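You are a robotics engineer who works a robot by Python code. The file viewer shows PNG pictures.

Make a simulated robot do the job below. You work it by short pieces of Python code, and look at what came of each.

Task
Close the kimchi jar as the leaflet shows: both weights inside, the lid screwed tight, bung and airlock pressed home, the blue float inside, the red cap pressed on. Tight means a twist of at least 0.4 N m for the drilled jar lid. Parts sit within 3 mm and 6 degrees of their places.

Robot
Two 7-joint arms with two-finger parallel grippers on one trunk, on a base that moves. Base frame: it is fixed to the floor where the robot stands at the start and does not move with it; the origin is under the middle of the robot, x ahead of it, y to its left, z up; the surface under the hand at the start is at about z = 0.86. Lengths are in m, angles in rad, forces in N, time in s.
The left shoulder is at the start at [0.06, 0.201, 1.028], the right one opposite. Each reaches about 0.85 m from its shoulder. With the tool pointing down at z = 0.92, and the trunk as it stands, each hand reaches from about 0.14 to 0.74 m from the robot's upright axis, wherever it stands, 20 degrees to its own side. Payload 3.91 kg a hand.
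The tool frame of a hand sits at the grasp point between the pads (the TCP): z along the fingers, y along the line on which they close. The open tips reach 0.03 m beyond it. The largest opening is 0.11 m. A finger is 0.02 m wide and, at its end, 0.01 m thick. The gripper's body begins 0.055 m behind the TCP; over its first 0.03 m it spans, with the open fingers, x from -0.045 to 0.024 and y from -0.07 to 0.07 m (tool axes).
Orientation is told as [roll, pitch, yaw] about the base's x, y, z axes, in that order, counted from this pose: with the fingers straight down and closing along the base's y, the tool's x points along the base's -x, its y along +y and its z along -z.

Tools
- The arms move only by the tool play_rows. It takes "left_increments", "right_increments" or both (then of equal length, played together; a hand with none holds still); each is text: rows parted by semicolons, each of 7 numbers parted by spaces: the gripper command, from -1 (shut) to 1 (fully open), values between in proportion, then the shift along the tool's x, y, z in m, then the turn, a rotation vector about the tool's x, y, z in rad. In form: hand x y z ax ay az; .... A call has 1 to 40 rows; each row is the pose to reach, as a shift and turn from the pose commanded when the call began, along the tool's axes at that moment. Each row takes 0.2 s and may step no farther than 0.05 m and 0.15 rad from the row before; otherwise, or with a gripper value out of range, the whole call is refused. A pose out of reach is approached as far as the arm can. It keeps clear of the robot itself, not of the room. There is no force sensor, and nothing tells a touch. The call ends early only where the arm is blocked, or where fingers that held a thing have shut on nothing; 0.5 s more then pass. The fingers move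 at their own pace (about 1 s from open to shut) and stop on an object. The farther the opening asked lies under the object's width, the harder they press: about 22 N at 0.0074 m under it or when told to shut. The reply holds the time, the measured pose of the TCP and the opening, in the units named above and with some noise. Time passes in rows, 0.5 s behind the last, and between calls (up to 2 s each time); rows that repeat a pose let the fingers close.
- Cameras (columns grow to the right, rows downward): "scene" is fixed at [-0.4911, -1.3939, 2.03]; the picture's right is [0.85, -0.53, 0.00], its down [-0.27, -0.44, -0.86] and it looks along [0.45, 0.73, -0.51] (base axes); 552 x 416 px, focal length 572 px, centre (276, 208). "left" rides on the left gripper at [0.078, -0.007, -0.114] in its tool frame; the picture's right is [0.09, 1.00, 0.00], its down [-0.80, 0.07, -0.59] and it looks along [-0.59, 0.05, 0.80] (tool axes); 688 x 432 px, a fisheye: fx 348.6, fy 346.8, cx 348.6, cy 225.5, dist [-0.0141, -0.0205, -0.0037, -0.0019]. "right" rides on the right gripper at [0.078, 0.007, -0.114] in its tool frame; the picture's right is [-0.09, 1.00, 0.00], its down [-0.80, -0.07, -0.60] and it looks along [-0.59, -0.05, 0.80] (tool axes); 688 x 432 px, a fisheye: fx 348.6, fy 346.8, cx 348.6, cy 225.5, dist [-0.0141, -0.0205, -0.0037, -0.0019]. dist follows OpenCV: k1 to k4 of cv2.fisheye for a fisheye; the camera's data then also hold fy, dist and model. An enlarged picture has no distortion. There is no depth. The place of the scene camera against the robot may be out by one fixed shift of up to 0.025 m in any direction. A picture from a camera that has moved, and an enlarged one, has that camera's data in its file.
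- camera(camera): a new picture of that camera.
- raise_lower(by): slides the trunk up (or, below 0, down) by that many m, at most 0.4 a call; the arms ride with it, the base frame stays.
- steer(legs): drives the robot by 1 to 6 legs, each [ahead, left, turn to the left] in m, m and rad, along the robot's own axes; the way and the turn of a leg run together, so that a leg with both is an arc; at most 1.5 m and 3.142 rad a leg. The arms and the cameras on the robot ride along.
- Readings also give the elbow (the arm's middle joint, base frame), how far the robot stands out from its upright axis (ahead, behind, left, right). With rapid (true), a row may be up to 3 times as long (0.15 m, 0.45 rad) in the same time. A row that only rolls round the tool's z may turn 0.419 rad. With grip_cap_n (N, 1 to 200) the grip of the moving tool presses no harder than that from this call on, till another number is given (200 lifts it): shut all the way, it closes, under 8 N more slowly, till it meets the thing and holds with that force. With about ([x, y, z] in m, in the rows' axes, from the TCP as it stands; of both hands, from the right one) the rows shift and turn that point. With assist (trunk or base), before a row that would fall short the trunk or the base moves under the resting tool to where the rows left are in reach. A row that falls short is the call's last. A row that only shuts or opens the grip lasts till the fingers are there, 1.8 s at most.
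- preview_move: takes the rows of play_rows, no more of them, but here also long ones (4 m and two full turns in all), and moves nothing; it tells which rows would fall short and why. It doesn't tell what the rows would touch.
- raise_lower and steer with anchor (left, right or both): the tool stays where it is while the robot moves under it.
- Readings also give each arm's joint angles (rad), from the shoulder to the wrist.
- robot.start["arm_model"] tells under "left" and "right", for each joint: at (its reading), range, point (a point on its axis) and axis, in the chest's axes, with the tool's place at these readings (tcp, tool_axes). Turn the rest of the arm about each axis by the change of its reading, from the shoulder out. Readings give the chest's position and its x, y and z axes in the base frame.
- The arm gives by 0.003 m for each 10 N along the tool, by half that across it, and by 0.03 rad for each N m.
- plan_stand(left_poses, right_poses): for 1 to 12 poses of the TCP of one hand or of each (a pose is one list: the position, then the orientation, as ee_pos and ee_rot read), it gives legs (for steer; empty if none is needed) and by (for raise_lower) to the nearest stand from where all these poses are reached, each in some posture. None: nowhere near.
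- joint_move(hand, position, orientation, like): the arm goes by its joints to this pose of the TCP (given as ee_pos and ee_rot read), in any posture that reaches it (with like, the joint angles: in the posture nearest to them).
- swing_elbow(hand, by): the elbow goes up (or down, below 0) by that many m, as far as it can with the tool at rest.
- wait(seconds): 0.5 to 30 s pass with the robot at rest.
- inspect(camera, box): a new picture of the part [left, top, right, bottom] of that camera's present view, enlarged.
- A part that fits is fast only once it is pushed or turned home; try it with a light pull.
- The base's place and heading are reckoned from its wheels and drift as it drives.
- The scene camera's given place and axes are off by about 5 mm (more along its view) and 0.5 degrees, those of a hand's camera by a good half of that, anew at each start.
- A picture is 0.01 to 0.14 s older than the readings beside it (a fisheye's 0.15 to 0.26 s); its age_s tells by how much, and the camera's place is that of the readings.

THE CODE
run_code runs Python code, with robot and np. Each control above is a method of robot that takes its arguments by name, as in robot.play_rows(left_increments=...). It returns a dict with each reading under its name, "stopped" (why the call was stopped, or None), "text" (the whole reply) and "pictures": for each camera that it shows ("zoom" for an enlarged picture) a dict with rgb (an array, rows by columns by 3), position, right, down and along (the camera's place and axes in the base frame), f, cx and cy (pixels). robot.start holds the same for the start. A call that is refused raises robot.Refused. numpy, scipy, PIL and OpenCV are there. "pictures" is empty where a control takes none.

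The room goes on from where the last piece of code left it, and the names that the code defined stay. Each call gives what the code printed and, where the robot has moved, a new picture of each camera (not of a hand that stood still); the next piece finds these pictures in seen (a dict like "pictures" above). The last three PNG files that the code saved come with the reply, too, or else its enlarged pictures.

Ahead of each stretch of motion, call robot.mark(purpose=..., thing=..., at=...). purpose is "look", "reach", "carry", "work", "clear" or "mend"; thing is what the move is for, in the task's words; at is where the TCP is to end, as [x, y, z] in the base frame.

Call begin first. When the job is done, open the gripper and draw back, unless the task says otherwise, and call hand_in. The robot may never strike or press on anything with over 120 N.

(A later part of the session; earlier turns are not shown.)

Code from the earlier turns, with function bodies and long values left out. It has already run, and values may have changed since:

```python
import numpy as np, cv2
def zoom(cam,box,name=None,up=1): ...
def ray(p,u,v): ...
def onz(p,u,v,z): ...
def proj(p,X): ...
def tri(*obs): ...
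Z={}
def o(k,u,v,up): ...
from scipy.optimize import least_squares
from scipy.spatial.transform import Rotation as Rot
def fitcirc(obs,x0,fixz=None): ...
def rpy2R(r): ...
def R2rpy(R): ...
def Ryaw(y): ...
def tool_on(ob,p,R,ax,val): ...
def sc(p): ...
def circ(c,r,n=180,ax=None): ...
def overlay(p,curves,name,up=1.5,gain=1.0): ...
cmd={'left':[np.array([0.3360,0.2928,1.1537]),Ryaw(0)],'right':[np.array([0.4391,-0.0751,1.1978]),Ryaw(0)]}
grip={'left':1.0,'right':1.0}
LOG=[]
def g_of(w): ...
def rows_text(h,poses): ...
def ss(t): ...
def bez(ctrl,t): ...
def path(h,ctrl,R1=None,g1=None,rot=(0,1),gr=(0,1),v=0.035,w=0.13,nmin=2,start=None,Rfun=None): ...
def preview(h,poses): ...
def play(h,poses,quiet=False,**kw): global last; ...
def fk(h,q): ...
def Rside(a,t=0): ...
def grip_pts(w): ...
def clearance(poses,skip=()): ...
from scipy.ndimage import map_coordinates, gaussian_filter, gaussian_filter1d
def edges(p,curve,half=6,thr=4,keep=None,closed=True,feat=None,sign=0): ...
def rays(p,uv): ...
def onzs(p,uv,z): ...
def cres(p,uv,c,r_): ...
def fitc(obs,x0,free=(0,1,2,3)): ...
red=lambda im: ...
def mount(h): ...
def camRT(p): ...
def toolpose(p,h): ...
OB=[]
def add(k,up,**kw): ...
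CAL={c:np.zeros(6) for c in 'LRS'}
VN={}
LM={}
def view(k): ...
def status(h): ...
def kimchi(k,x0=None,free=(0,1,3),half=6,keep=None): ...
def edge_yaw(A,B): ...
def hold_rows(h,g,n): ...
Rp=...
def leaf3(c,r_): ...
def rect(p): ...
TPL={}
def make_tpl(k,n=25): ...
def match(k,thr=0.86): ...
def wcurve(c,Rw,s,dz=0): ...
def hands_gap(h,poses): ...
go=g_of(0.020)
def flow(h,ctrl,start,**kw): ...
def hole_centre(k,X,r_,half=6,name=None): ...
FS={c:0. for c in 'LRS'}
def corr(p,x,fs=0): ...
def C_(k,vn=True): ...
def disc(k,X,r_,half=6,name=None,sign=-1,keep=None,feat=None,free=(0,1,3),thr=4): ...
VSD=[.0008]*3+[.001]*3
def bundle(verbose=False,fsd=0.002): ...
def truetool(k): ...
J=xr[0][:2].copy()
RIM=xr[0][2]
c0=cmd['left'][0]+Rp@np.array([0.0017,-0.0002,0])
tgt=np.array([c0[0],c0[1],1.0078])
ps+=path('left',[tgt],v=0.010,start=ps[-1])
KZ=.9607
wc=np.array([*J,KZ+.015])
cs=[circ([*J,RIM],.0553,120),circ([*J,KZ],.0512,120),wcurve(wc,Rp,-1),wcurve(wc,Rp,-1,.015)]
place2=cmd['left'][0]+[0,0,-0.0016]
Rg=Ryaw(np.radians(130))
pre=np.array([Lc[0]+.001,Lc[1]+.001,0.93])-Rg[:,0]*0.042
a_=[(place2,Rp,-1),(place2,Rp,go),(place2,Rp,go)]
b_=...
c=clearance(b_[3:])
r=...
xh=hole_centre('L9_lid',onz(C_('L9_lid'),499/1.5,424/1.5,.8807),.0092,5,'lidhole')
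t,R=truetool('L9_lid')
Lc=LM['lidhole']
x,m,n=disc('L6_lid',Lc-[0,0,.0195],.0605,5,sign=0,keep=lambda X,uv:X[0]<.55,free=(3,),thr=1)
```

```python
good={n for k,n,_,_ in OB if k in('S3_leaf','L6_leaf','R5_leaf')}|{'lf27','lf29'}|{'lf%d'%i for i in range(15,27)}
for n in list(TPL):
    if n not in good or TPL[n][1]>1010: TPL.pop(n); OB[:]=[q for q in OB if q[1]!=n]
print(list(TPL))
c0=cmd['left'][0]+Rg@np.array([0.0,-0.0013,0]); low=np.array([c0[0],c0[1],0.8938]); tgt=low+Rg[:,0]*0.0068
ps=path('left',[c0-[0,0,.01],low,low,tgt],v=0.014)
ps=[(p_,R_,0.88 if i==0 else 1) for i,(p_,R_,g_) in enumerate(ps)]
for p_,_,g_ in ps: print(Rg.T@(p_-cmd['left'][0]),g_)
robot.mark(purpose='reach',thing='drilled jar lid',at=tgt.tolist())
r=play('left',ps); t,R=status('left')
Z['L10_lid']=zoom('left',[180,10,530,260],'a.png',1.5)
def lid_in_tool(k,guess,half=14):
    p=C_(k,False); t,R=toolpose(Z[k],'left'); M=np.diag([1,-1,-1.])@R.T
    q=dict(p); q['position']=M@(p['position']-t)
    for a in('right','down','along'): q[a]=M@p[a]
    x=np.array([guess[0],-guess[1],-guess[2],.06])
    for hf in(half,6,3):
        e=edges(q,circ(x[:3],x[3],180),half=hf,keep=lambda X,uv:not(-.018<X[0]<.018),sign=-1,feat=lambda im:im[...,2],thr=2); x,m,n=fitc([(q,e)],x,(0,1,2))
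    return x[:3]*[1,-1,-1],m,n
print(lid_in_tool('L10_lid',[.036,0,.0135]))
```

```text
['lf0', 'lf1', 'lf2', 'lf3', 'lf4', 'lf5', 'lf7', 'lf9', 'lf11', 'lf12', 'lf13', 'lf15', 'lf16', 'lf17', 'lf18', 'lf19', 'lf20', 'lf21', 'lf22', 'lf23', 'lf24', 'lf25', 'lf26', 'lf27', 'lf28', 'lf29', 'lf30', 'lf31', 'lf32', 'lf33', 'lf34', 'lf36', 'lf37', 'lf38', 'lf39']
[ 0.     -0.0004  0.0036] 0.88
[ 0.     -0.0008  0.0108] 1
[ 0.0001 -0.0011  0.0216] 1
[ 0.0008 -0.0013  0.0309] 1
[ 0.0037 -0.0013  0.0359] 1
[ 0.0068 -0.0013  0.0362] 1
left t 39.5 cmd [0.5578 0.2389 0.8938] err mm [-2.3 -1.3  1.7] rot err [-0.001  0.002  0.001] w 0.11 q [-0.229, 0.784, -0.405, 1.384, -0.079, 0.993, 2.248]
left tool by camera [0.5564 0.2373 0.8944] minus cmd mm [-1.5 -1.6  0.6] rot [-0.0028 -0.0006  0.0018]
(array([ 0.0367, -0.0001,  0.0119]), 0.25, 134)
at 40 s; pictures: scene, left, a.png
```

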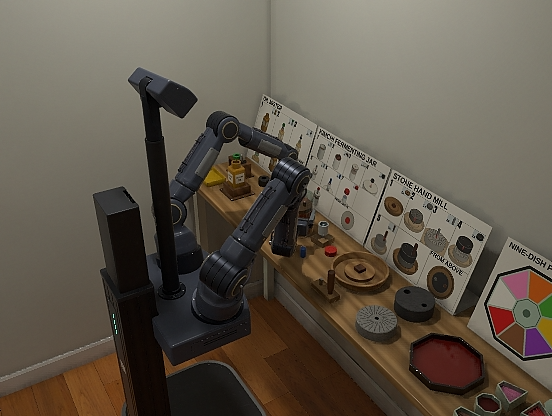

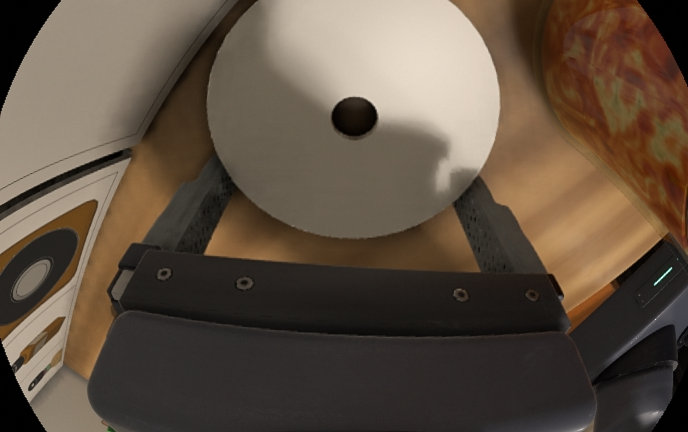

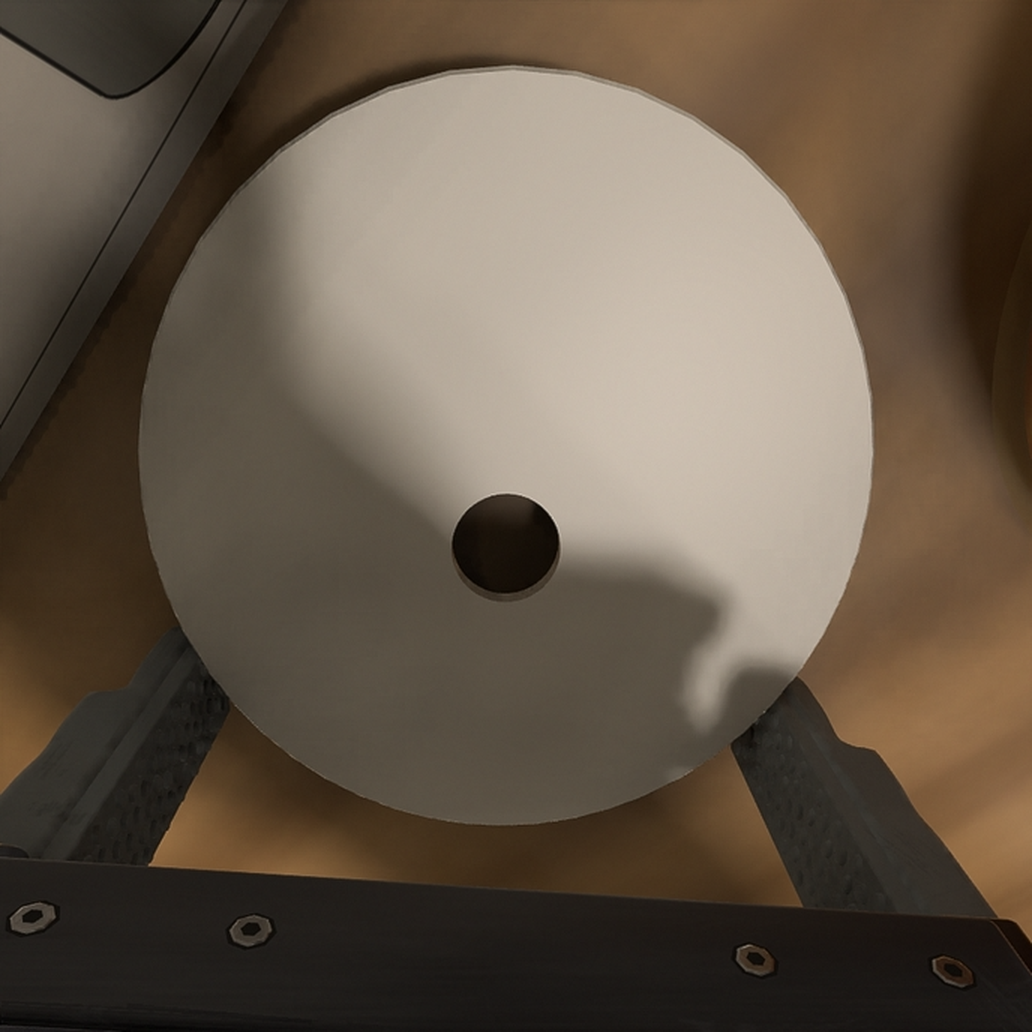

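```python
tgt=cmd['left'][0]+Rg[:,0]*0.0015+[0,0,0.0004]; gl=g_of(0.098)
robot.mark(purpose='reach',thing='drilled jar lid',at=tgt.tolist())
r=play('left',[(tgt,Rg,1),(tgt,Rg,gl),(tgt,Rg,gl)]); t,R=status('left')
Z['L11_lid']=zoom('left',[180,10,530,260]); print(lid_in_tool('L11_lid',[.036,0,.0125]))
```

```text
left t 40.8 cmd [0.5588 0.2378 0.8942] err mm [-1.9 -1.7  0.4] rot err [-0.003  0.     0.001] w 0.1074 q [-0.229, 0.787, -0.403, 1.377, -0.077, 0.998, 2.25]
left tool by camera [0.5566 0.2369 0.8946] minus cmd mm [-2.2 -0.9  0.4] rot [-0.0022  0.0013  0.002 ]
(array([ 0.0381, -0.0002,  0.0123]), 0.26, 130)
at 41 s; pictures: scene, 110_zoom.png
```

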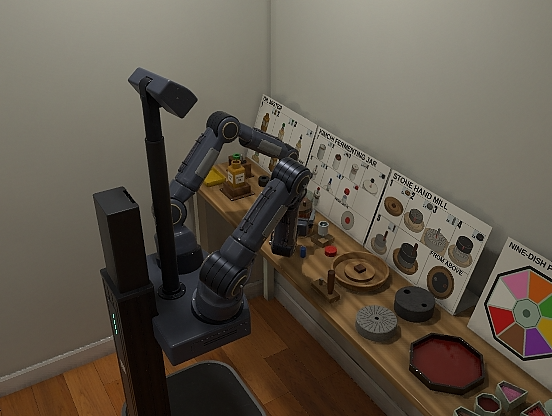

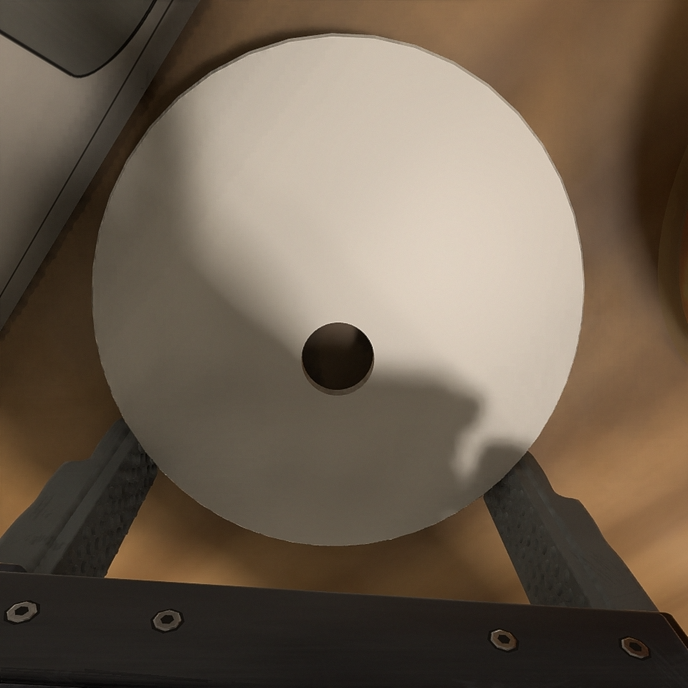

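```python
Z['L12_lid']=zoom('left',[180,10,530,260]); li=lid_in_tool('L12_lid',[.038,0,.0125]); print(li)
if li[0][0]<0.0388:
    robot.mark(purpose='carry',thing='drilled jar lid',at=[*(J-Rg[:2,0]*0.038),1.04])
    r=play('left',path('left',[cmd['left'][0]+[0,0,0.012]],v=0.012))
    Z['L13_lid']=zoom('left',[180,10,530,260],'a.png'); print(lid_in_tool('L13_lid',[.038,0,.0125]))
```

```text
(array([ 0.0381, -0.0002,  0.0123]), 0.25, 130)
left t 41.7 cmd [0.5588 0.2378 0.9062] err mm [-1.2 -1.7  1.2] rot err [-0.001  0.002  0.001] w 0.1071 q [-0.239, 0.77, -0.408, 1.367, -0.08, 1.028, 2.251]
(array([ 0.0382, -0.0001,  0.0122]), 0.25, 130)
at 42 s; pictures: scene, left, a.png
```

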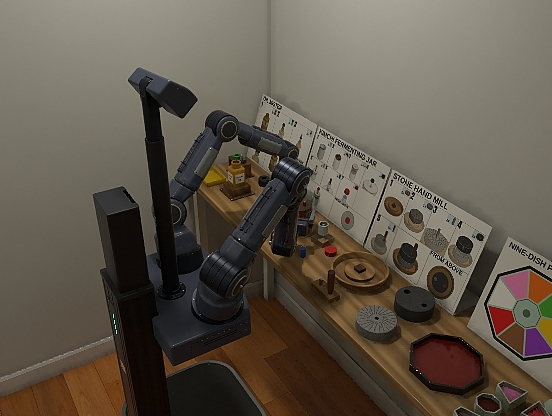

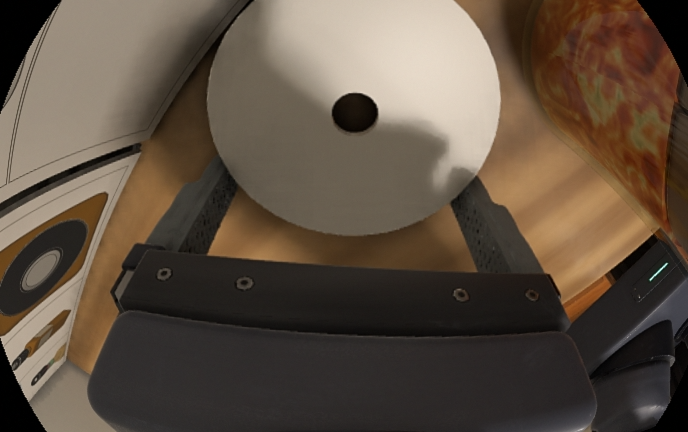

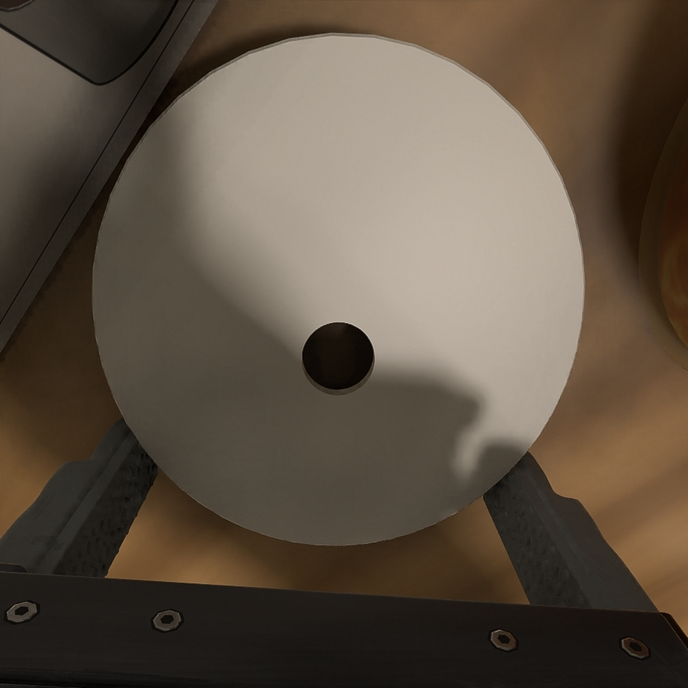

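```python
lid_t=np.array([0.0382,-0.0001,0.0122])
yaw0=np.radians(140); Rl=Ryaw(yaw0)
hov=np.array([J[0]+0.001,J[1]+0.001,1.047])-Rl[:,0]*lid_t[0]
p0=cmd['left'][0]
ps=path('left',[p0+[0,0,0.1],p0+[0,0,0.17],p0+[0,0,0.2],p0+[0,0,0.2],hov+[0,0,0.04],hov+[0,0,0.025],hov],Rl,rot=(0.2,0.9),v=0.025)
for p_,R_,g_ in ps:
    c=p_+R_@lid_t; print(round(np.linalg.norm(c[:2]-J),3),round(c[2]-.02-RIM,3),end='; ')
print(clearance(ps[:-3]),hands_gap('left',ps)); r=preview('left',ps)
ok=all(np.linalg.norm((p_+R_@lid_t)[:2]-J)>0.128 or (p_+R_@lid_t)[2]-.02-RIM>0.015 for p_,R_,g_ in ps[:-3])
if 'every row' in r['text'] and ok:
    r=play('left',ps); t,R=status('left'); print(r['text'])
    Z['L14_lid']=zoom('left',[180,10,530,260],'a.png'); print(lid_in_tool('L14_lid',[.038,0,.0125]))
    Z['R11_jar']=zoom('right',[190,0,500,200],'b.png',1.5)
```

```text
0.143 -0.128; 0.143 -0.112; 0.143 -0.088; 0.143 -0.064; 0.143 -0.04; 0.142 -0.016; 0.14 0.008; 0.133 0.031; 0.115 0.045; 0.093 0.048; 0.07 0.047; 0.047 0.042; 0.025 0.034; 0.008 0.023; 0.002 0.011; 0.002 0.005; {'jar': 0.034, 'bung': 0.2023, 'float': 0.2033, 'cap': 0.2375, 'air': 0.1592, 'handle': 0.3726, 'lid': 0.0042, 'oil': 0.1535, 'table': 0.0242, 'leaf': 0.0382} 0.05
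16 rows: every row is in reach
left t 45.3 cmd [0.4836 0.1106 1.047 ] err mm [-1.5 -1.1  1.2] rot err [0.003 0.007 0.001] w 0.107 q [-0.651, 0.531, -0.414, 1.447, -0.136, 1.306, 2.765]
left tool by camera [0.4826 0.1084 1.0474] minus cmd mm [-1.  -2.2  0.4] rot [0.0006 0.0035 0.0006]
clock: 45.3
left_ee_pos: [0.4821, 0.1095, 1.0482]
left_ee_rot: [0.002, -0.007, 2.444]
left_gripper_width: 0.107
left_joint angles: [-0.651, 0.531, -0.414, 1.447, -0.136, 1.306, 2.765]
left_elbow: [0.1962, 0.2082, 1.3374]
right_ee_pos: [0.481, 0.0546, 0.9569]
right_ee_rot: [0.164, 1.567, -2.192]
right_gripper_width: 0.1077
right_joint angles: [-0.419, 0.911, -0.148, 2.171, 2.684, 1.318, -0.117]
right_elbow: [0.3057, -0.1704, 1.2586]
left joints allow a turn about the tool's z of: [6.283, -1.047]
trunk travel left (down, up): [-0.472, 0.118]
robot x, y, heading: [-0.0033, -0.0016, -0.0]
stands out: [0.574, 0.287, 0.298, 0.294]
chest position: [0.0018, 0.0007, 1.0265]
chest axes: [[1.0, 0.0, -0.0018], [0.0, 1.0, -0.0001], [0.0018, 0.0001, 1.0]]
(array([ 0.0383, -0.0001,  0.0122]), 0.25, 130)
at 45 s; pictures: scene, left, a.png, b.png
```

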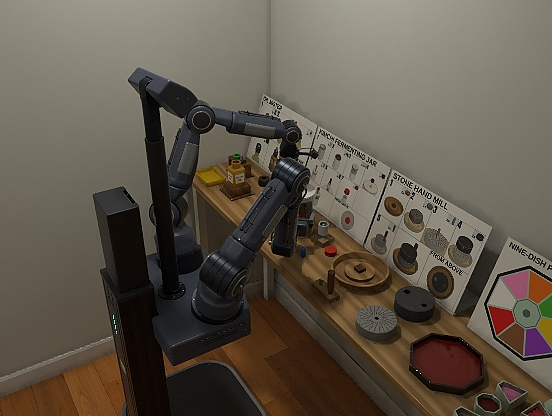

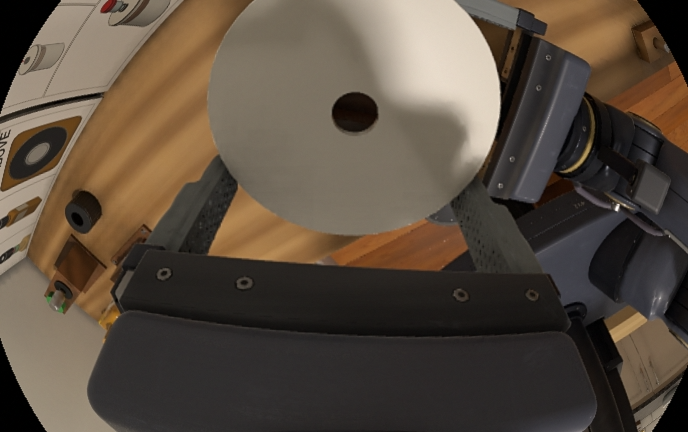

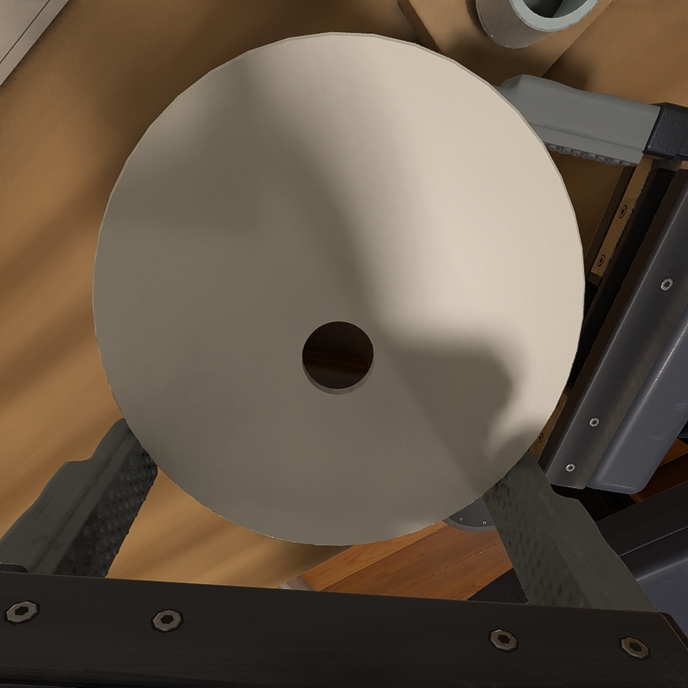

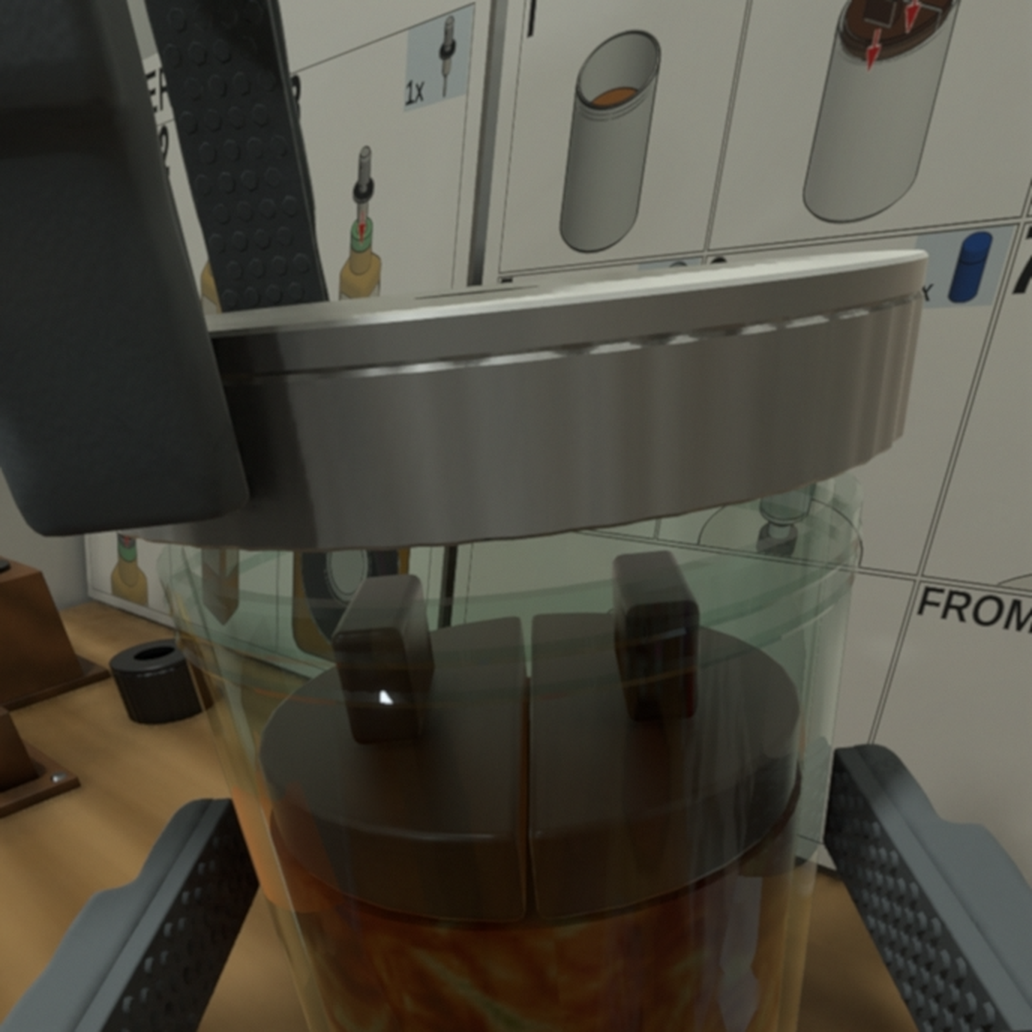

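```python
def resect(v,show=True):
    keys=sorted({k for k,n,_,_ in OB if view(k)==v and n in LM})
    def res(x):
        out=[x/VSD]
        for k in keys:
            p=corr(Z[k],CAL[k[0]]+x,FS[k[0]]); A=[(LM[n],(u,w)) for k2,n,u,w in OB if k2==k and n in LM]
            X=np.array([a[0] for a in A]); dep=(X-p['position'])@p['along']
            out.append(((proj(p,X)-[a[1] for a in A])/np.hypot(.6,.0002*p['f']/dep)[:,None]).ravel())
        return np.concatenate(out)
    if not keys: print('no points for',v); return
    r=least_squares(res,np.zeros(6),loss='soft_l1',x_scale=.001,f_scale=2); VN[v]=r.x
    Cm=camRT(Z[keys[0]])[1]
    if show: print(v,'n',(len(r.fun)-6)//2,'rms',round(float(np.sqrt(np.mean(r.fun**2))),2),np.round(Cm@r.x[:3]*1000,1),np.round(Cm@r.x[3:]*1000,1))
Z['L14_leaf']=zoom('left',[60,0,190,80]); Z['L14_leaf2']=zoom('left',[5,95,110,215]); Z['L14_air']=zoom('left',[400,0,520,50],'a.png')
Z['R11_leaf']=zoom('right',[440,30,640,240]); Z['R11_leaf2']=zoom('right',[180,0,340,140])
for k in ['L14_leaf','L14_leaf2','R11_leaf','R11_leaf2','R11_jar']: print(k,match(k))
resect('L14');resect('R11')
t,R=truetool('L14_lid'); lc=t+R@lid_t; print('lid top centre',lc,'minus J',lc[:2]-J)
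pr=C_('R11_jar')
print('kimchi now',kimchi('R11_jar',[*J,KZ,.0513],free=(0,1),keep=lambda X,uv:(X[:2]-J)@[.707,.707]<-.02))
cs=[circ([*J,RIM],.0555,120),circ(lc,.06,120),circ(lc-[0,0,.019],.0608,120),circ(lc,.0092,20)]
overlay(pr,cs,'b.png',gain=1.3)
Z['S4_jar']=zoom('scene',[280,170,350,235]); overlay(C_('S4_jar'),cs,'c.png',2)
```

```text
L14_leaf 3
L14_leaf2 6
R11_leaf 11
R11_leaf2 0
R11_jar 1
L14 n 9 rms 0.95 [-0.7  0.7  1.8] [-0.1 -0.   1.4]
R11 n 12 rms 0.25 [ 0.3 -0.9 -0.1] [ 0.   0.  -0.4]
lid top centre [0.5111 0.0845 1.0369] minus J [-0.0007 -0.0005]
kimchi now (array([0.512 , 0.0848, 0.9607, 0.0513]), 0.24, 55)
at 45 s; pictures: a.png, b.png, c.png
```

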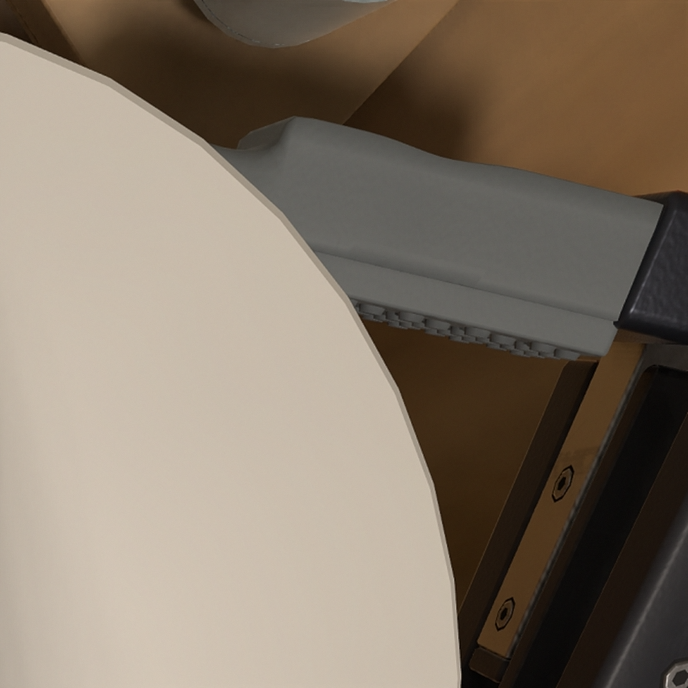

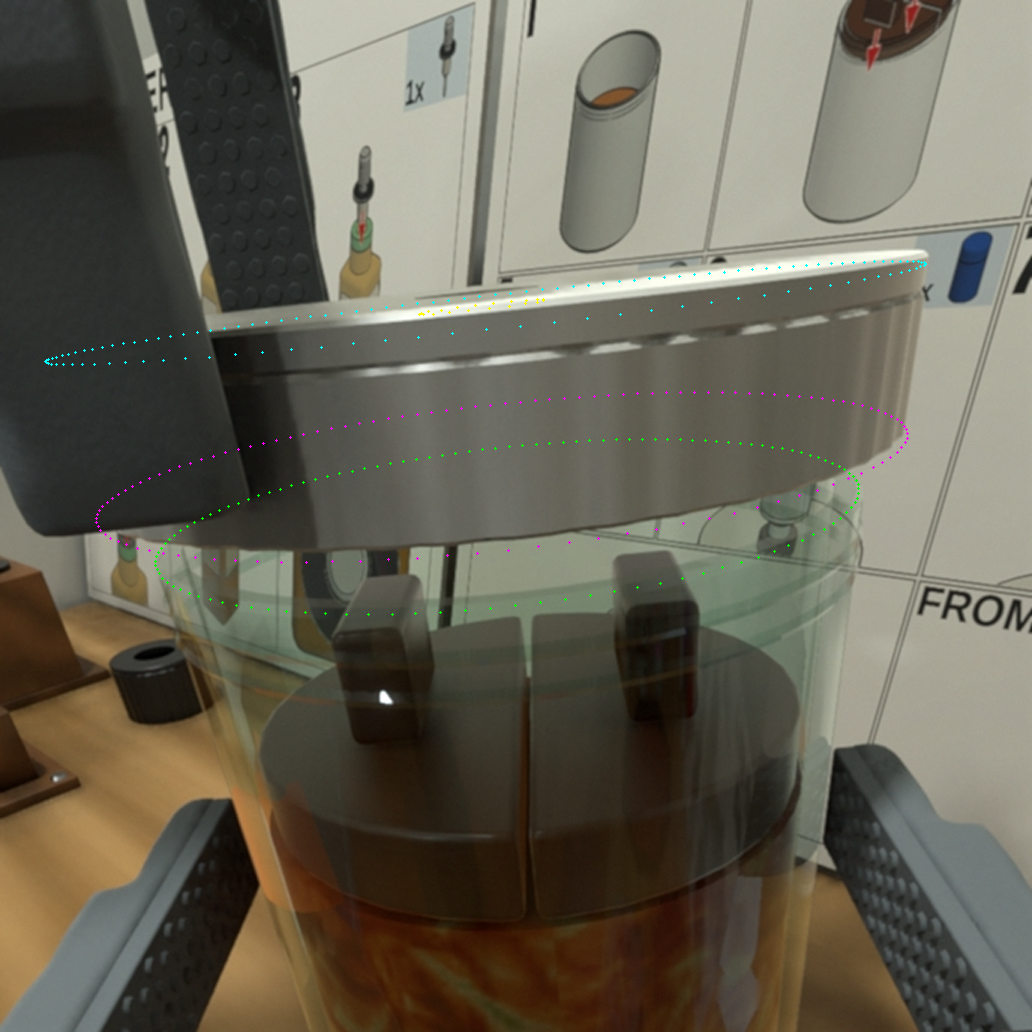

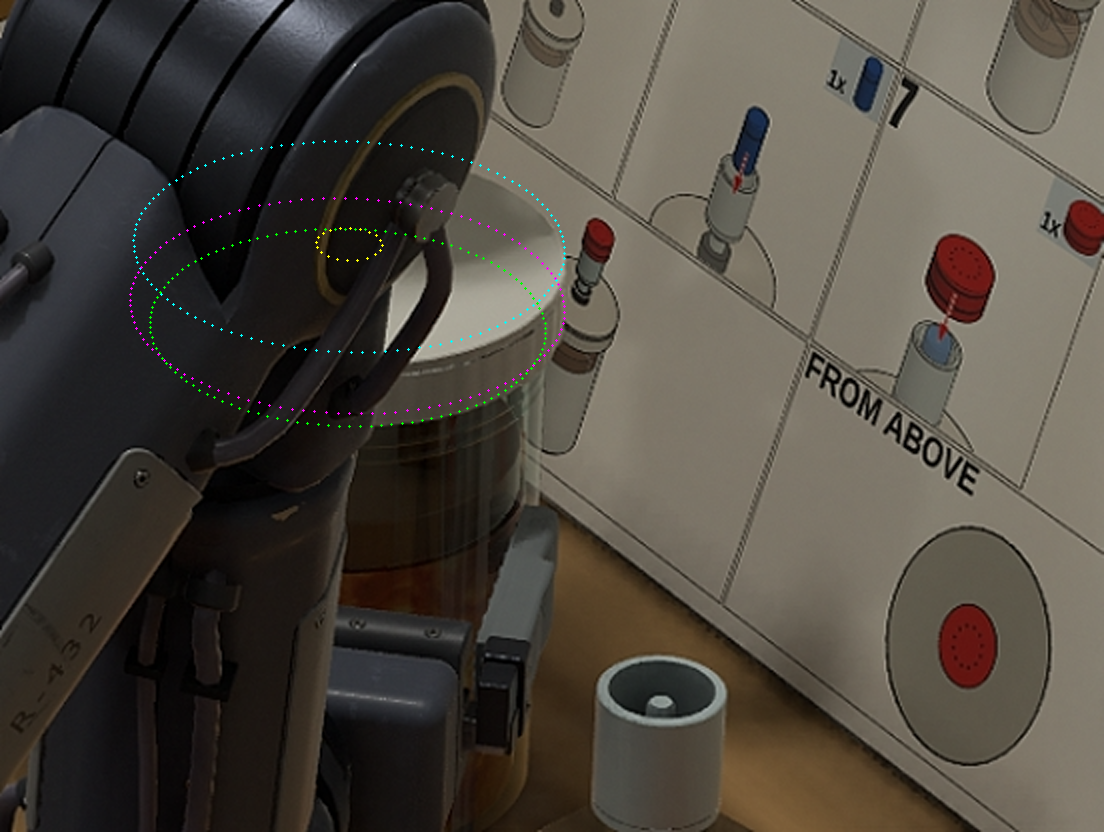

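```python
xh=hole_centre('L14_lid',lc,.0092,4)[0]; uvl=proj(C_('L14_lid'),lc)[0]
Xh,e=tri((C_('L14_lid'),*uvl),(pr,477.5/1.5,292/1.5)); print(Xh,e,Xh[:2]-J)
oo,d=ray(pr,928/1.5,262/1.5); n=np.array([-d[1],d[0]]);n/=np.linalg.norm(n); print((Xh[:2]-oo[:2])@n)
dxy=J-Xh[:2]
if np.linalg.norm(dxy)<0.003:
    c0=cmd['left'][0]+[*dxy,0]; tgt=np.array([c0[0],c0[1],1.025])
    robot.mark(purpose='carry',thing='drilled jar lid',at=tgt.tolist())
    ps=[(c0+[0,0,-0.002],Rl,gl)]; ps+=path('left',[tgt],v=0.005,start=ps[-1])
    r=play('left',ps); t,R=status('left')
    Z['L15_lid']=zoom('left',[180,10,530,260]); li=lid_in_tool('L15_lid',[.038,0,.0125]); print(li)
    def side(v,ztop,name='b.png'):
        Z[v+'_jar']=zoom('right',[190,0,500,200]); Z[v+'_leaf']=zoom('right',[440,30,640,240]); match(v+'_leaf'); resect(v)
        overlay(C_(v+'_jar'),[circ([*J,RIM],.0555,60),circ([*J,ztop],.06,120),circ([*J,ztop-.019],.0608,120),circ([*J,ztop],.0092,20)],name,gain=1.3)
    side('R12',1.0175)
```

```text
[0.5112 0.0846 1.0385] [0.0005, 0.0005] [-0.0006 -0.0005]
0.06020657593504316
left t 47.6 cmd [0.4842 0.111  1.025 ] err mm [-2.8 -0.2  8.2] rot err [-0.006 -0.008 -0.002] w 0.1054 q [-0.641, 0.536, -0.415, 1.489, -0.134, 1.244, 2.758]
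left tool by camera [0.4832 0.1101 1.0324] minus cmd mm [-0.9 -0.9  7.4] rot [-0.005  -0.0071 -0.0008]
(array([0.0399, 0.    , 0.0103]), 0.26, 126)
R12 n 11 rms 0.24 [ 0.4 -0.8 -0.1] [ 0.   0.  -0.4]
at 48 s; pictures: scene, left, b.png
```

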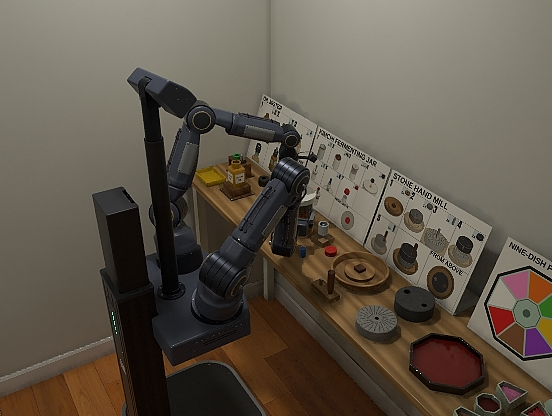

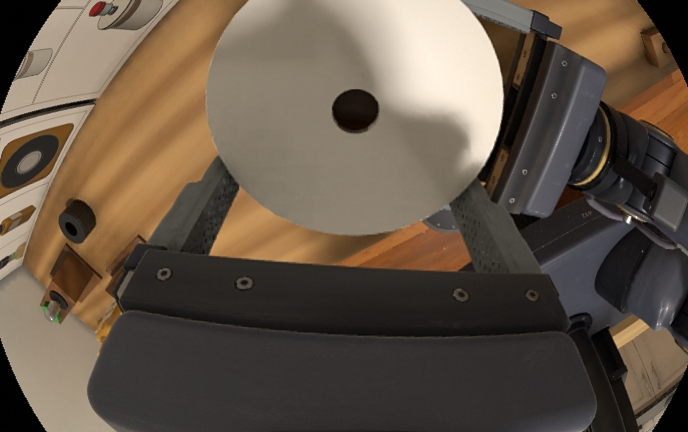

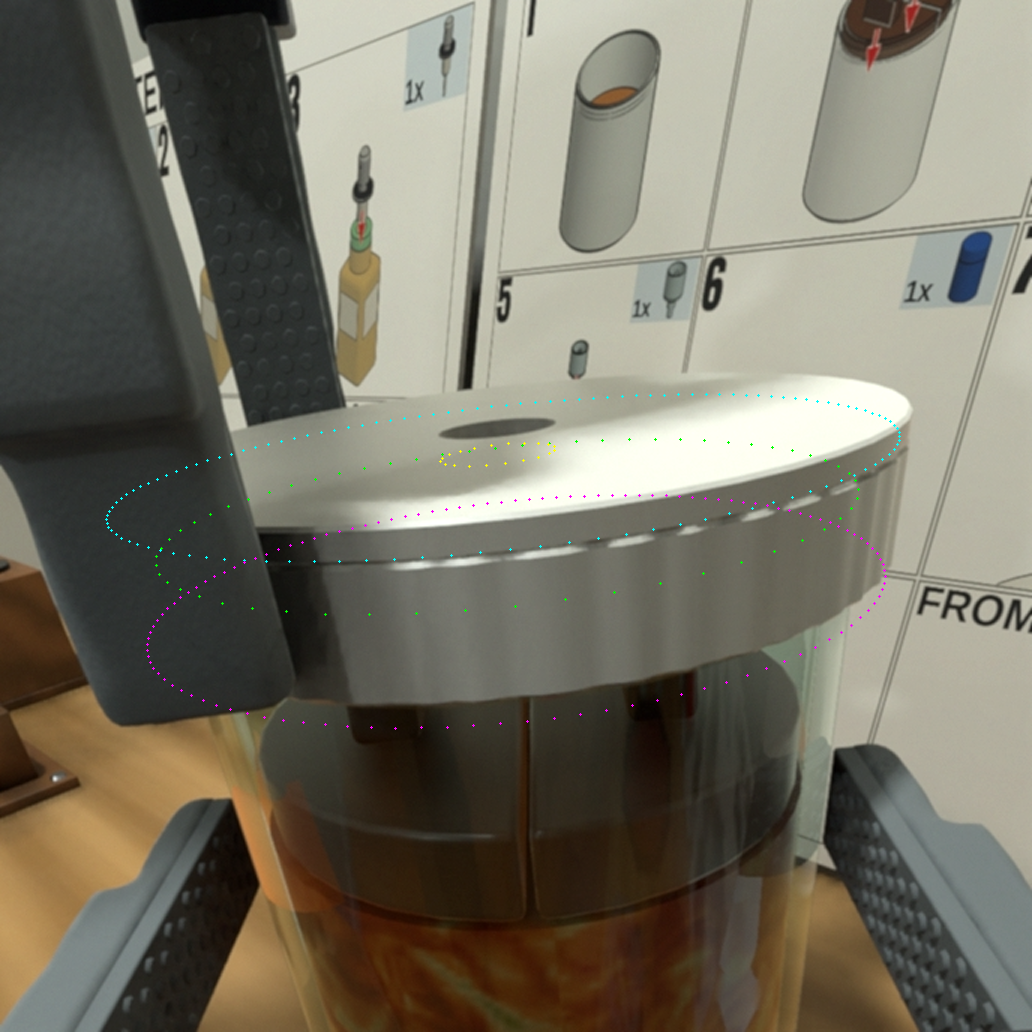

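```python
def lid_top(v,z0):
    p=C_(v+'_jar'); g=cv2.cvtColor(p['rgb'],cv2.COLOR_RGB2GRAY).astype(float); best=None
    for zz in np.arange(z0-.006,z0+.006,.0001):
        for s in np.arange(-.002,.0021,.0002):
            c=[J[0]+s*.707,J[1]-s*.707,zz]; a=proj(p,circ(c,.0075,24)); b=proj(p,circ(c,.0112,24))
            A=map_coordinates(g,[a[:,1]-.5,a[:,0]-.5],order=1);B=map_coordinates(g,[b[:,1]-.5,b[:,0]-.5],order=1)
            sc_=np.mean(np.clip((B-A)/(B+A),-1,.3))
            if best is None or sc_>best[0]: best=(round(sc_,3),round(zz,4),round(s,4))
    return best
print(lid_top('R12',1.021))
Jc=J+[0.0012,0.0013]; yawL=yaw0; gl=g_of(0.094)
def orbit(dyaw,z0,z1,rad=0.0385,w=0.145):
    n=2
    while True:
        sp=np.array([min(1,(i+1)/2,(n-i)/2) for i in range(n)])
        if sp.sum()*w>=abs(dyaw): break
        n+=1
    out=[]
    for s in np.cumsum(sp)/sp.sum():
        R_=Ryaw(yawL+dyaw*s); out.append((np.array([*Jc,z0+(z1-z0)*s])-R_[:,0]*rad,R_,gl))
    return out
ps=[(np.array([*Jc,1.0298])-Rl[:,0]*0.0385,Rl,gl)]+orbit(-np.pi/2,1.0298,1.0286)
print(hands_gap('left',ps)); r=preview('left',ps)
if 'every row' in r['text']:
    robot.mark(purpose='work',thing='drilled jar lid',at=ps[-1][0].tolist())
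    r=play('left',ps); yawL-=np.pi/2; status('left'); print(r['right_gripper_width'])
    Z['L16_lid']=zoom('left',[180,10,530,260]); print(lid_in_tool('L16_lid',[.04,0,.0105]))
    side('R13',1.020); print(lid_top('R13',1.020))
```

```text
(np.float64(0.297), np.float64(1.0211), np.float64(-0.0002))
0.032
13 rows: every row is in reach
left t 50.5 cmd [0.5378 0.1158 1.0286] err mm [-0.1 -0.9  3.9] rot err [-0.004 -0.     0.008] w 0.1053 q [-0.367, 0.648, -0.096, 1.255, -0.283, 1.349, 1.246]
left tool by camera [0.5375 0.1157 1.0317] minus cmd mm [-0.3 -0.1  3.1] rot [-0.0024  0.      0.0077]
0.1076
(array([0.0401, 0.    , 0.0101]), 0.25, 126)
R13 n 11 rms 0.26 [ 0.4 -0.8 -0.1] [ 0.   0.  -0.4]
(np.float64(0.3), np.float64(1.0199), np.float64(-0.0008))
at 51 s; pictures: scene, left, b.png
```

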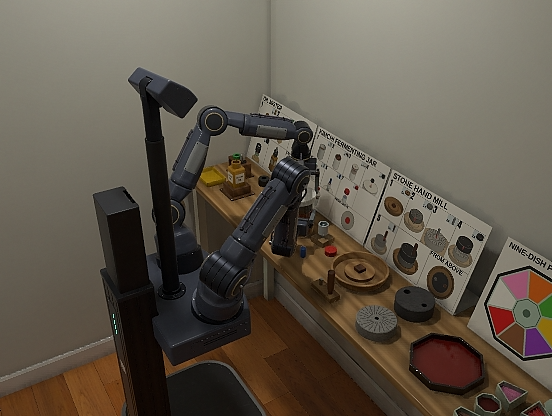

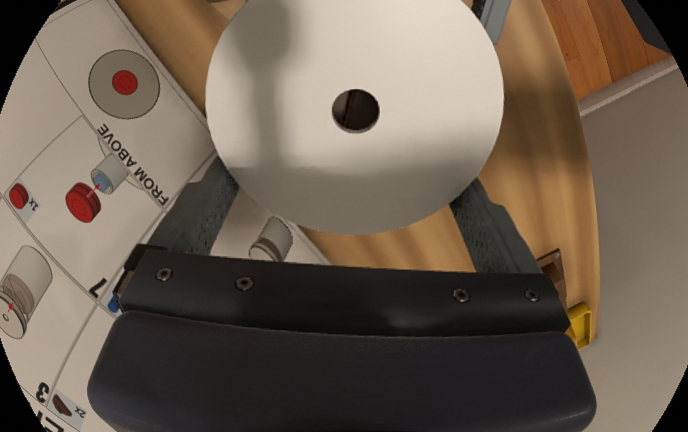

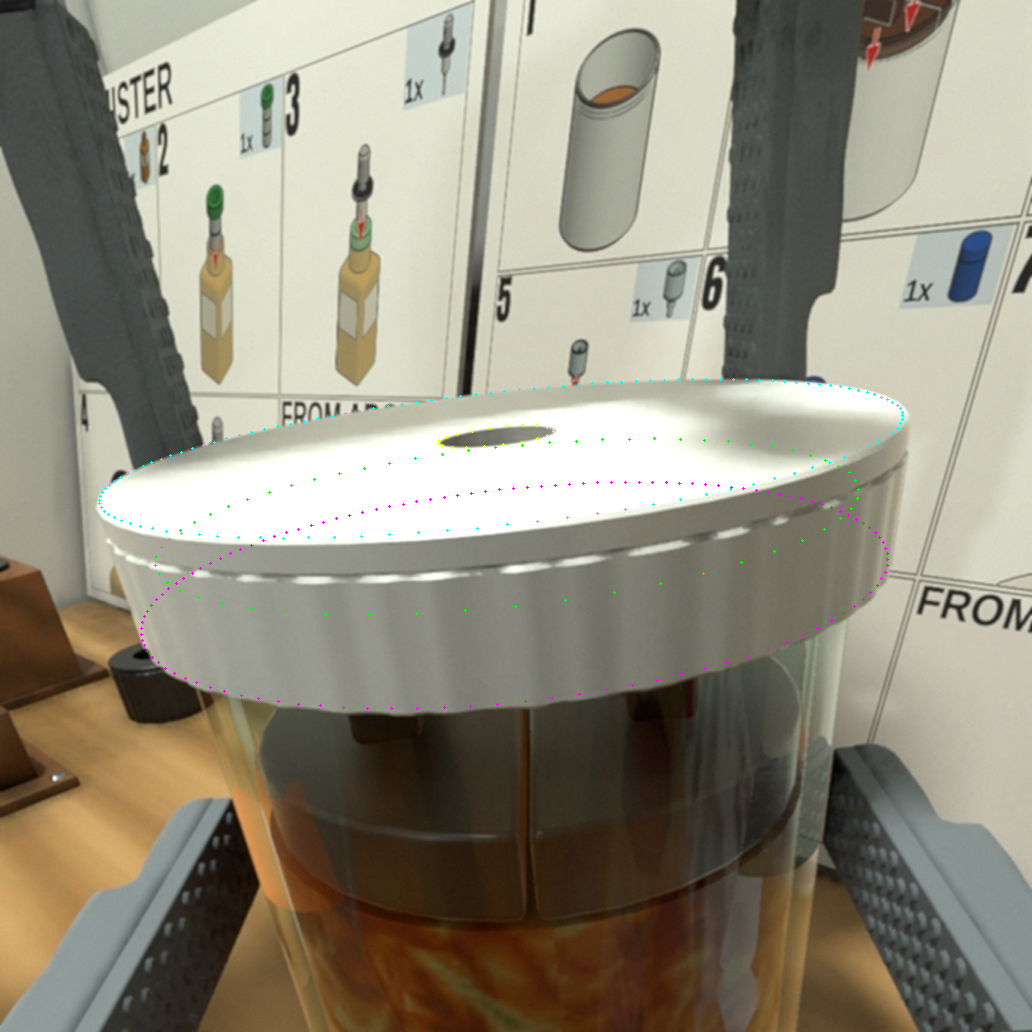

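```python
dy=-4.1
ps=orbit(dy,1.0292,1.0267,rad=0.039)
print(hands_gap('left',ps),clearance(ps,skip=('jar','lid'))); r=preview('left',ps)
if 'every row' in r['text']:
    robot.mark(purpose='work',thing='drilled jar lid',at=ps[-1][0].tolist())
    r=play('left',ps); yawL+=dy; status('left'); print(r['text'])
    Z['L17_lid']=zoom('left',[180,10,530,260]); print(lid_in_tool('L17_lid',[.04,0,.0105]))
    side('R14',1.017); print(lid_top('R14',1.017))
```

```text
0.028 {'bung': 0.1418, 'float': 0.1312, 'cap': 0.1482, 'air': 0.0653, 'handle': 0.2983, 'oil': 0.2367, 'table': 0.1367, 'leaf': 0.0836}
30 rows: left hand would fall short: row 23, 24, 25 (row 23: joint 7 at its end (1 is at the shoulder); short by 0.0 m and 0.471 rad; another posture of the arm reaches the last pose; with assist the robot looks for a place from which the rows are in reach)
at 51 s; pictures: scene
```

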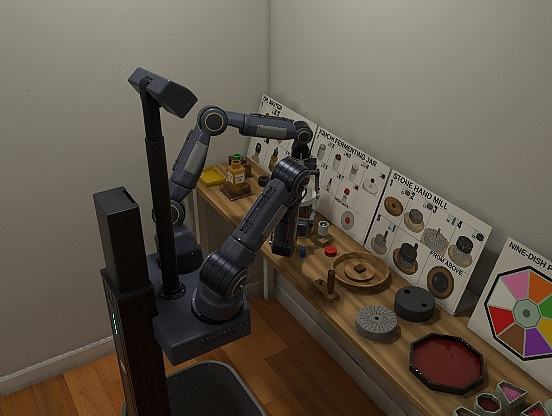

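```python
def rows_text(h,poses):
    p0,R0_=cmd[h]; out=[]; prev=np.zeros(3)
    for p,R,g in poses:
        d=R0_.T@(np.array(p)-p0); rv=Rot.from_matrix(R0_.T@R).as_rotvec(); a=np.linalg.norm(rv)
        if a>1e-6:
            alt=rv*(a-2*np.pi)/a
            if np.linalg.norm(alt-prev)<np.linalg.norm(rv-prev): rv=alt
        prev=rv; out.append('%.4f '%g+' '.join('%.5f'%x for x in [*d,*rv]))
    return '; '.join(out)
r=preview('left',ps)
if 'every row' in r['text']:
    robot.mark(purpose='work',thing='drilled jar lid',at=ps[-1][0].tolist())
    r=play('left',ps); yawL+=dy; status('left'); print(r['text'])
    Z['L17_lid']=zoom('left',[180,10,530,260]); print(lid_in_tool('L17_lid',[.04,0,.0105]))
    side('R14',1.017); print(lid_top('R14',1.017))
```

```text
30 rows: every row is in reach
left t 56.9 cmd [0.4742 0.0896 1.0267] err mm [-1.3 -0.9  1.2] rot err [0.001 0.001 0.001] w 0.1053 q [0.099, 0.634, 0.77, 1.51, -0.719, 1.435, -2.41]
left tool by camera [0.4731 0.0866 1.0286] minus cmd mm [-1.1 -3.   1.9] rot [0.0011 0.0006 0.0013]
clock: 56.9
left_ee_pos: [0.4729, 0.0887, 1.0279]
left_ee_rot: [-0.001, -0.001, 3.057]
left_gripper_width: 0.1053
left_joint angles: [0.099, 0.634, 0.77, 1.51, -0.719, 1.435, -2.41]
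left_elbow: [0.2557, 0.3149, 1.2785]
right_ee_pos: [0.4809, 0.0545, 0.9569]
right_ee_rot: [0.17, 1.568, -2.188]
right_gripper_width: 0.1076
right_joint angles: [-0.417, 0.913, -0.148, 2.171, 2.684, 1.316, -0.117]
right_elbow: [0.3045, -0.1689, 1.2578]
left joints allow a turn about the tool's z of: [0.698, -6.283]
trunk travel left (down, up): [-0.472, 0.118]
robot x, y, heading: [-0.0033, -0.0016, -0.0]
stands out: [0.576, 0.287, 0.393, 0.293]
chest position: [0.001, 0.0009, 1.0271]
chest axes: [[1.0, 0.0, -0.0016], [0.0, 1.0, -0.0004], [0.0016, 0.0004, 1.0]]
(array([ 0.0403, -0.    ,  0.0101]), 0.24, 120)
R14 n 11 rms 0.26 [ 0.3 -0.8 -0.1] [-0.1  0.  -0.3]
(np.float64(0.085), np.float64(1.0129), np.float64(0.002))
at 57 s; pictures: scene, left, b.png
```

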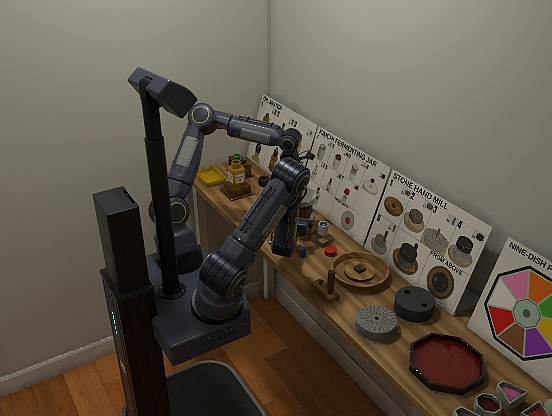

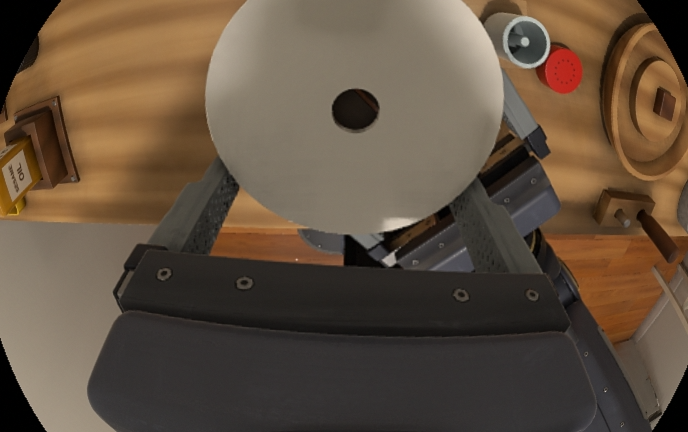

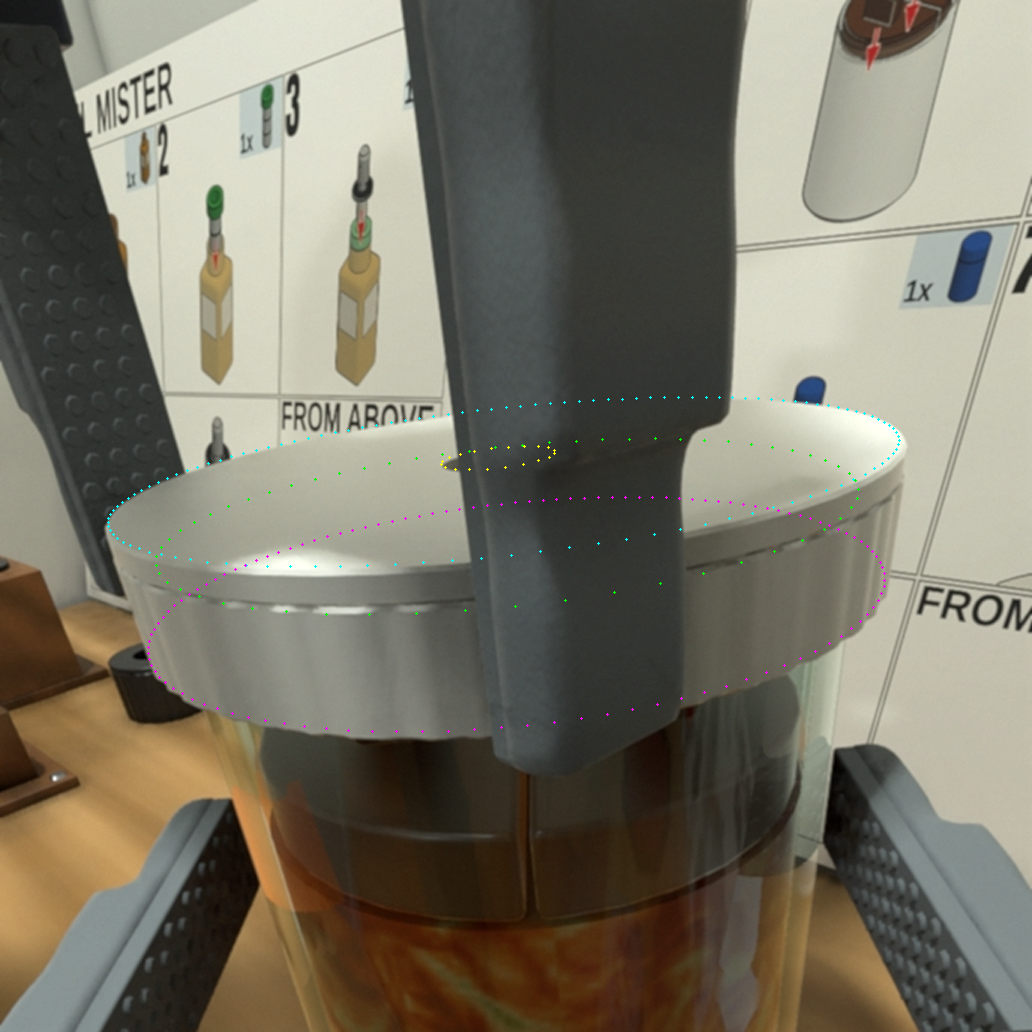

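```python
p=C_('L6_hole'); inner=np.array([(325,320),(335,360),(360,395),(400,425),(445,438)],float)
xt=hole_centre('L6_hole',onz(p,386,370,.8808),.0092,6)[0]; xb=fitc([(p,inner)],xt-[0,0,.003,0],(2,))[0]; print('lid thickness',xt[2]-xb[2],xt)
def rows_text(h,poses,about=None):
    p0,R0_=cmd[h]; out=[]; prev=np.zeros(3); ab=np.zeros(3) if about is None else np.array(about)
    for p,R,g in poses:
        d=R0_.T@(np.array(p)+R@ab-p0-R0_@ab); rv=Rot.from_matrix(R0_.T@R).as_rotvec(); a=np.linalg.norm(rv)
        if a>1e-6:
            alt=rv*(a-2*np.pi)/a
            if np.linalg.norm(alt-prev)<np.linalg.norm(rv-prev): rv=alt
        prev=rv; out.append('%.4f '%g+' '.join('%.5f'%x for x in [*d,*rv]))
    return '; '.join(out)
def preview(h,poses,**kw):
    r=robot.preview_move(**{h+'_increments':rows_text(h,poses,kw.get('about'))},**kw); print(len(poses),'rows:',r['text']); return r
def play(h,poses,quiet=False,**kw):
    global last
    for i in range(0,len(poses),40):
        ch=poses[i:i+40]
        r=robot.play_rows(**{h+'_increments':rows_text(h,ch,kw.get('about'))},**kw)
        cmd[h]=[np.array(ch[-1][0],float),ch[-1][1]]; grip[h]=ch[-1][2]; last=r
        LOG.append(({k:(v[0].copy(),v[1].copy()) for k,v in cmd.items()},{k:v for k,v in r.items() if k!='pictures'},None))
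        if r['stopped']: print('STOPPED',r['text']); raise RuntimeError('stopped')
    if not quiet:
        e=np.array(r[h+'_ee_pos'])-cmd[h][0]; er=Rot.from_matrix(rpy2R(r[h+'_ee_rot'])@cmd[h][1].T).as_rotvec()
        print(h,'t',r['clock'],'cmd',cmd[h][0],'err mm',np.round(e*1000,1),'rot err',np.round(er,3),'w',r[h+'_gripper_width'],'q',r[h+'_joint angles'])
    return r
Rn=cmd['left'][1]; zc=1.0277; back=0.045
ps=[(cmd['left'][0],Rn,1),(np.array([*Jc,zc])-Rn[:,0]*back,Rn,1)]
un=4.5
ps+=[(p_,R_,1) for p_,R_,_ in orbit(un,zc,zc,rad=back,w=0.27)]
Re=ps[-1][1]
ps+=[(np.array([*Jc,zc])-Re[:,0]*0.040,Re,1),(np.array([*Jc,zc])-Re[:,0]*0.0365,Re,1),(np.array([*Jc,zc])-Re[:,0]*0.0362,Re,gl),(np.array([*Jc,zc])-Re[:,0]*0.0362,Re,gl)]
print(hands_gap('left',ps)); r=preview('left',ps,about=[back,0,0])
if 'every row' in r['text']:
    robot.mark(purpose='reach',thing='drilled jar lid',at=ps[-1][0].tolist())
    try:
        r=play('left',ps,about=[back,0,0]); yawL+=un; status('left')
        Z['L18_lid']=zoom('left',[180,10,530,260]); print(lid_in_tool('L18_lid',[.038,0,.0115]))
        side('R15',1.0166); print(lid_top('R15',1.017))
    except robot.Refused as e: print('refused',e)
```

```text
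lid thickness 0.003670552420929618 [0.5784 0.21   0.8808 0.0093]
0.021
24 rows: every row is in reach
refused row 4 steps farther than a row can; nothing moved
at 57 s; pictures: scene
```

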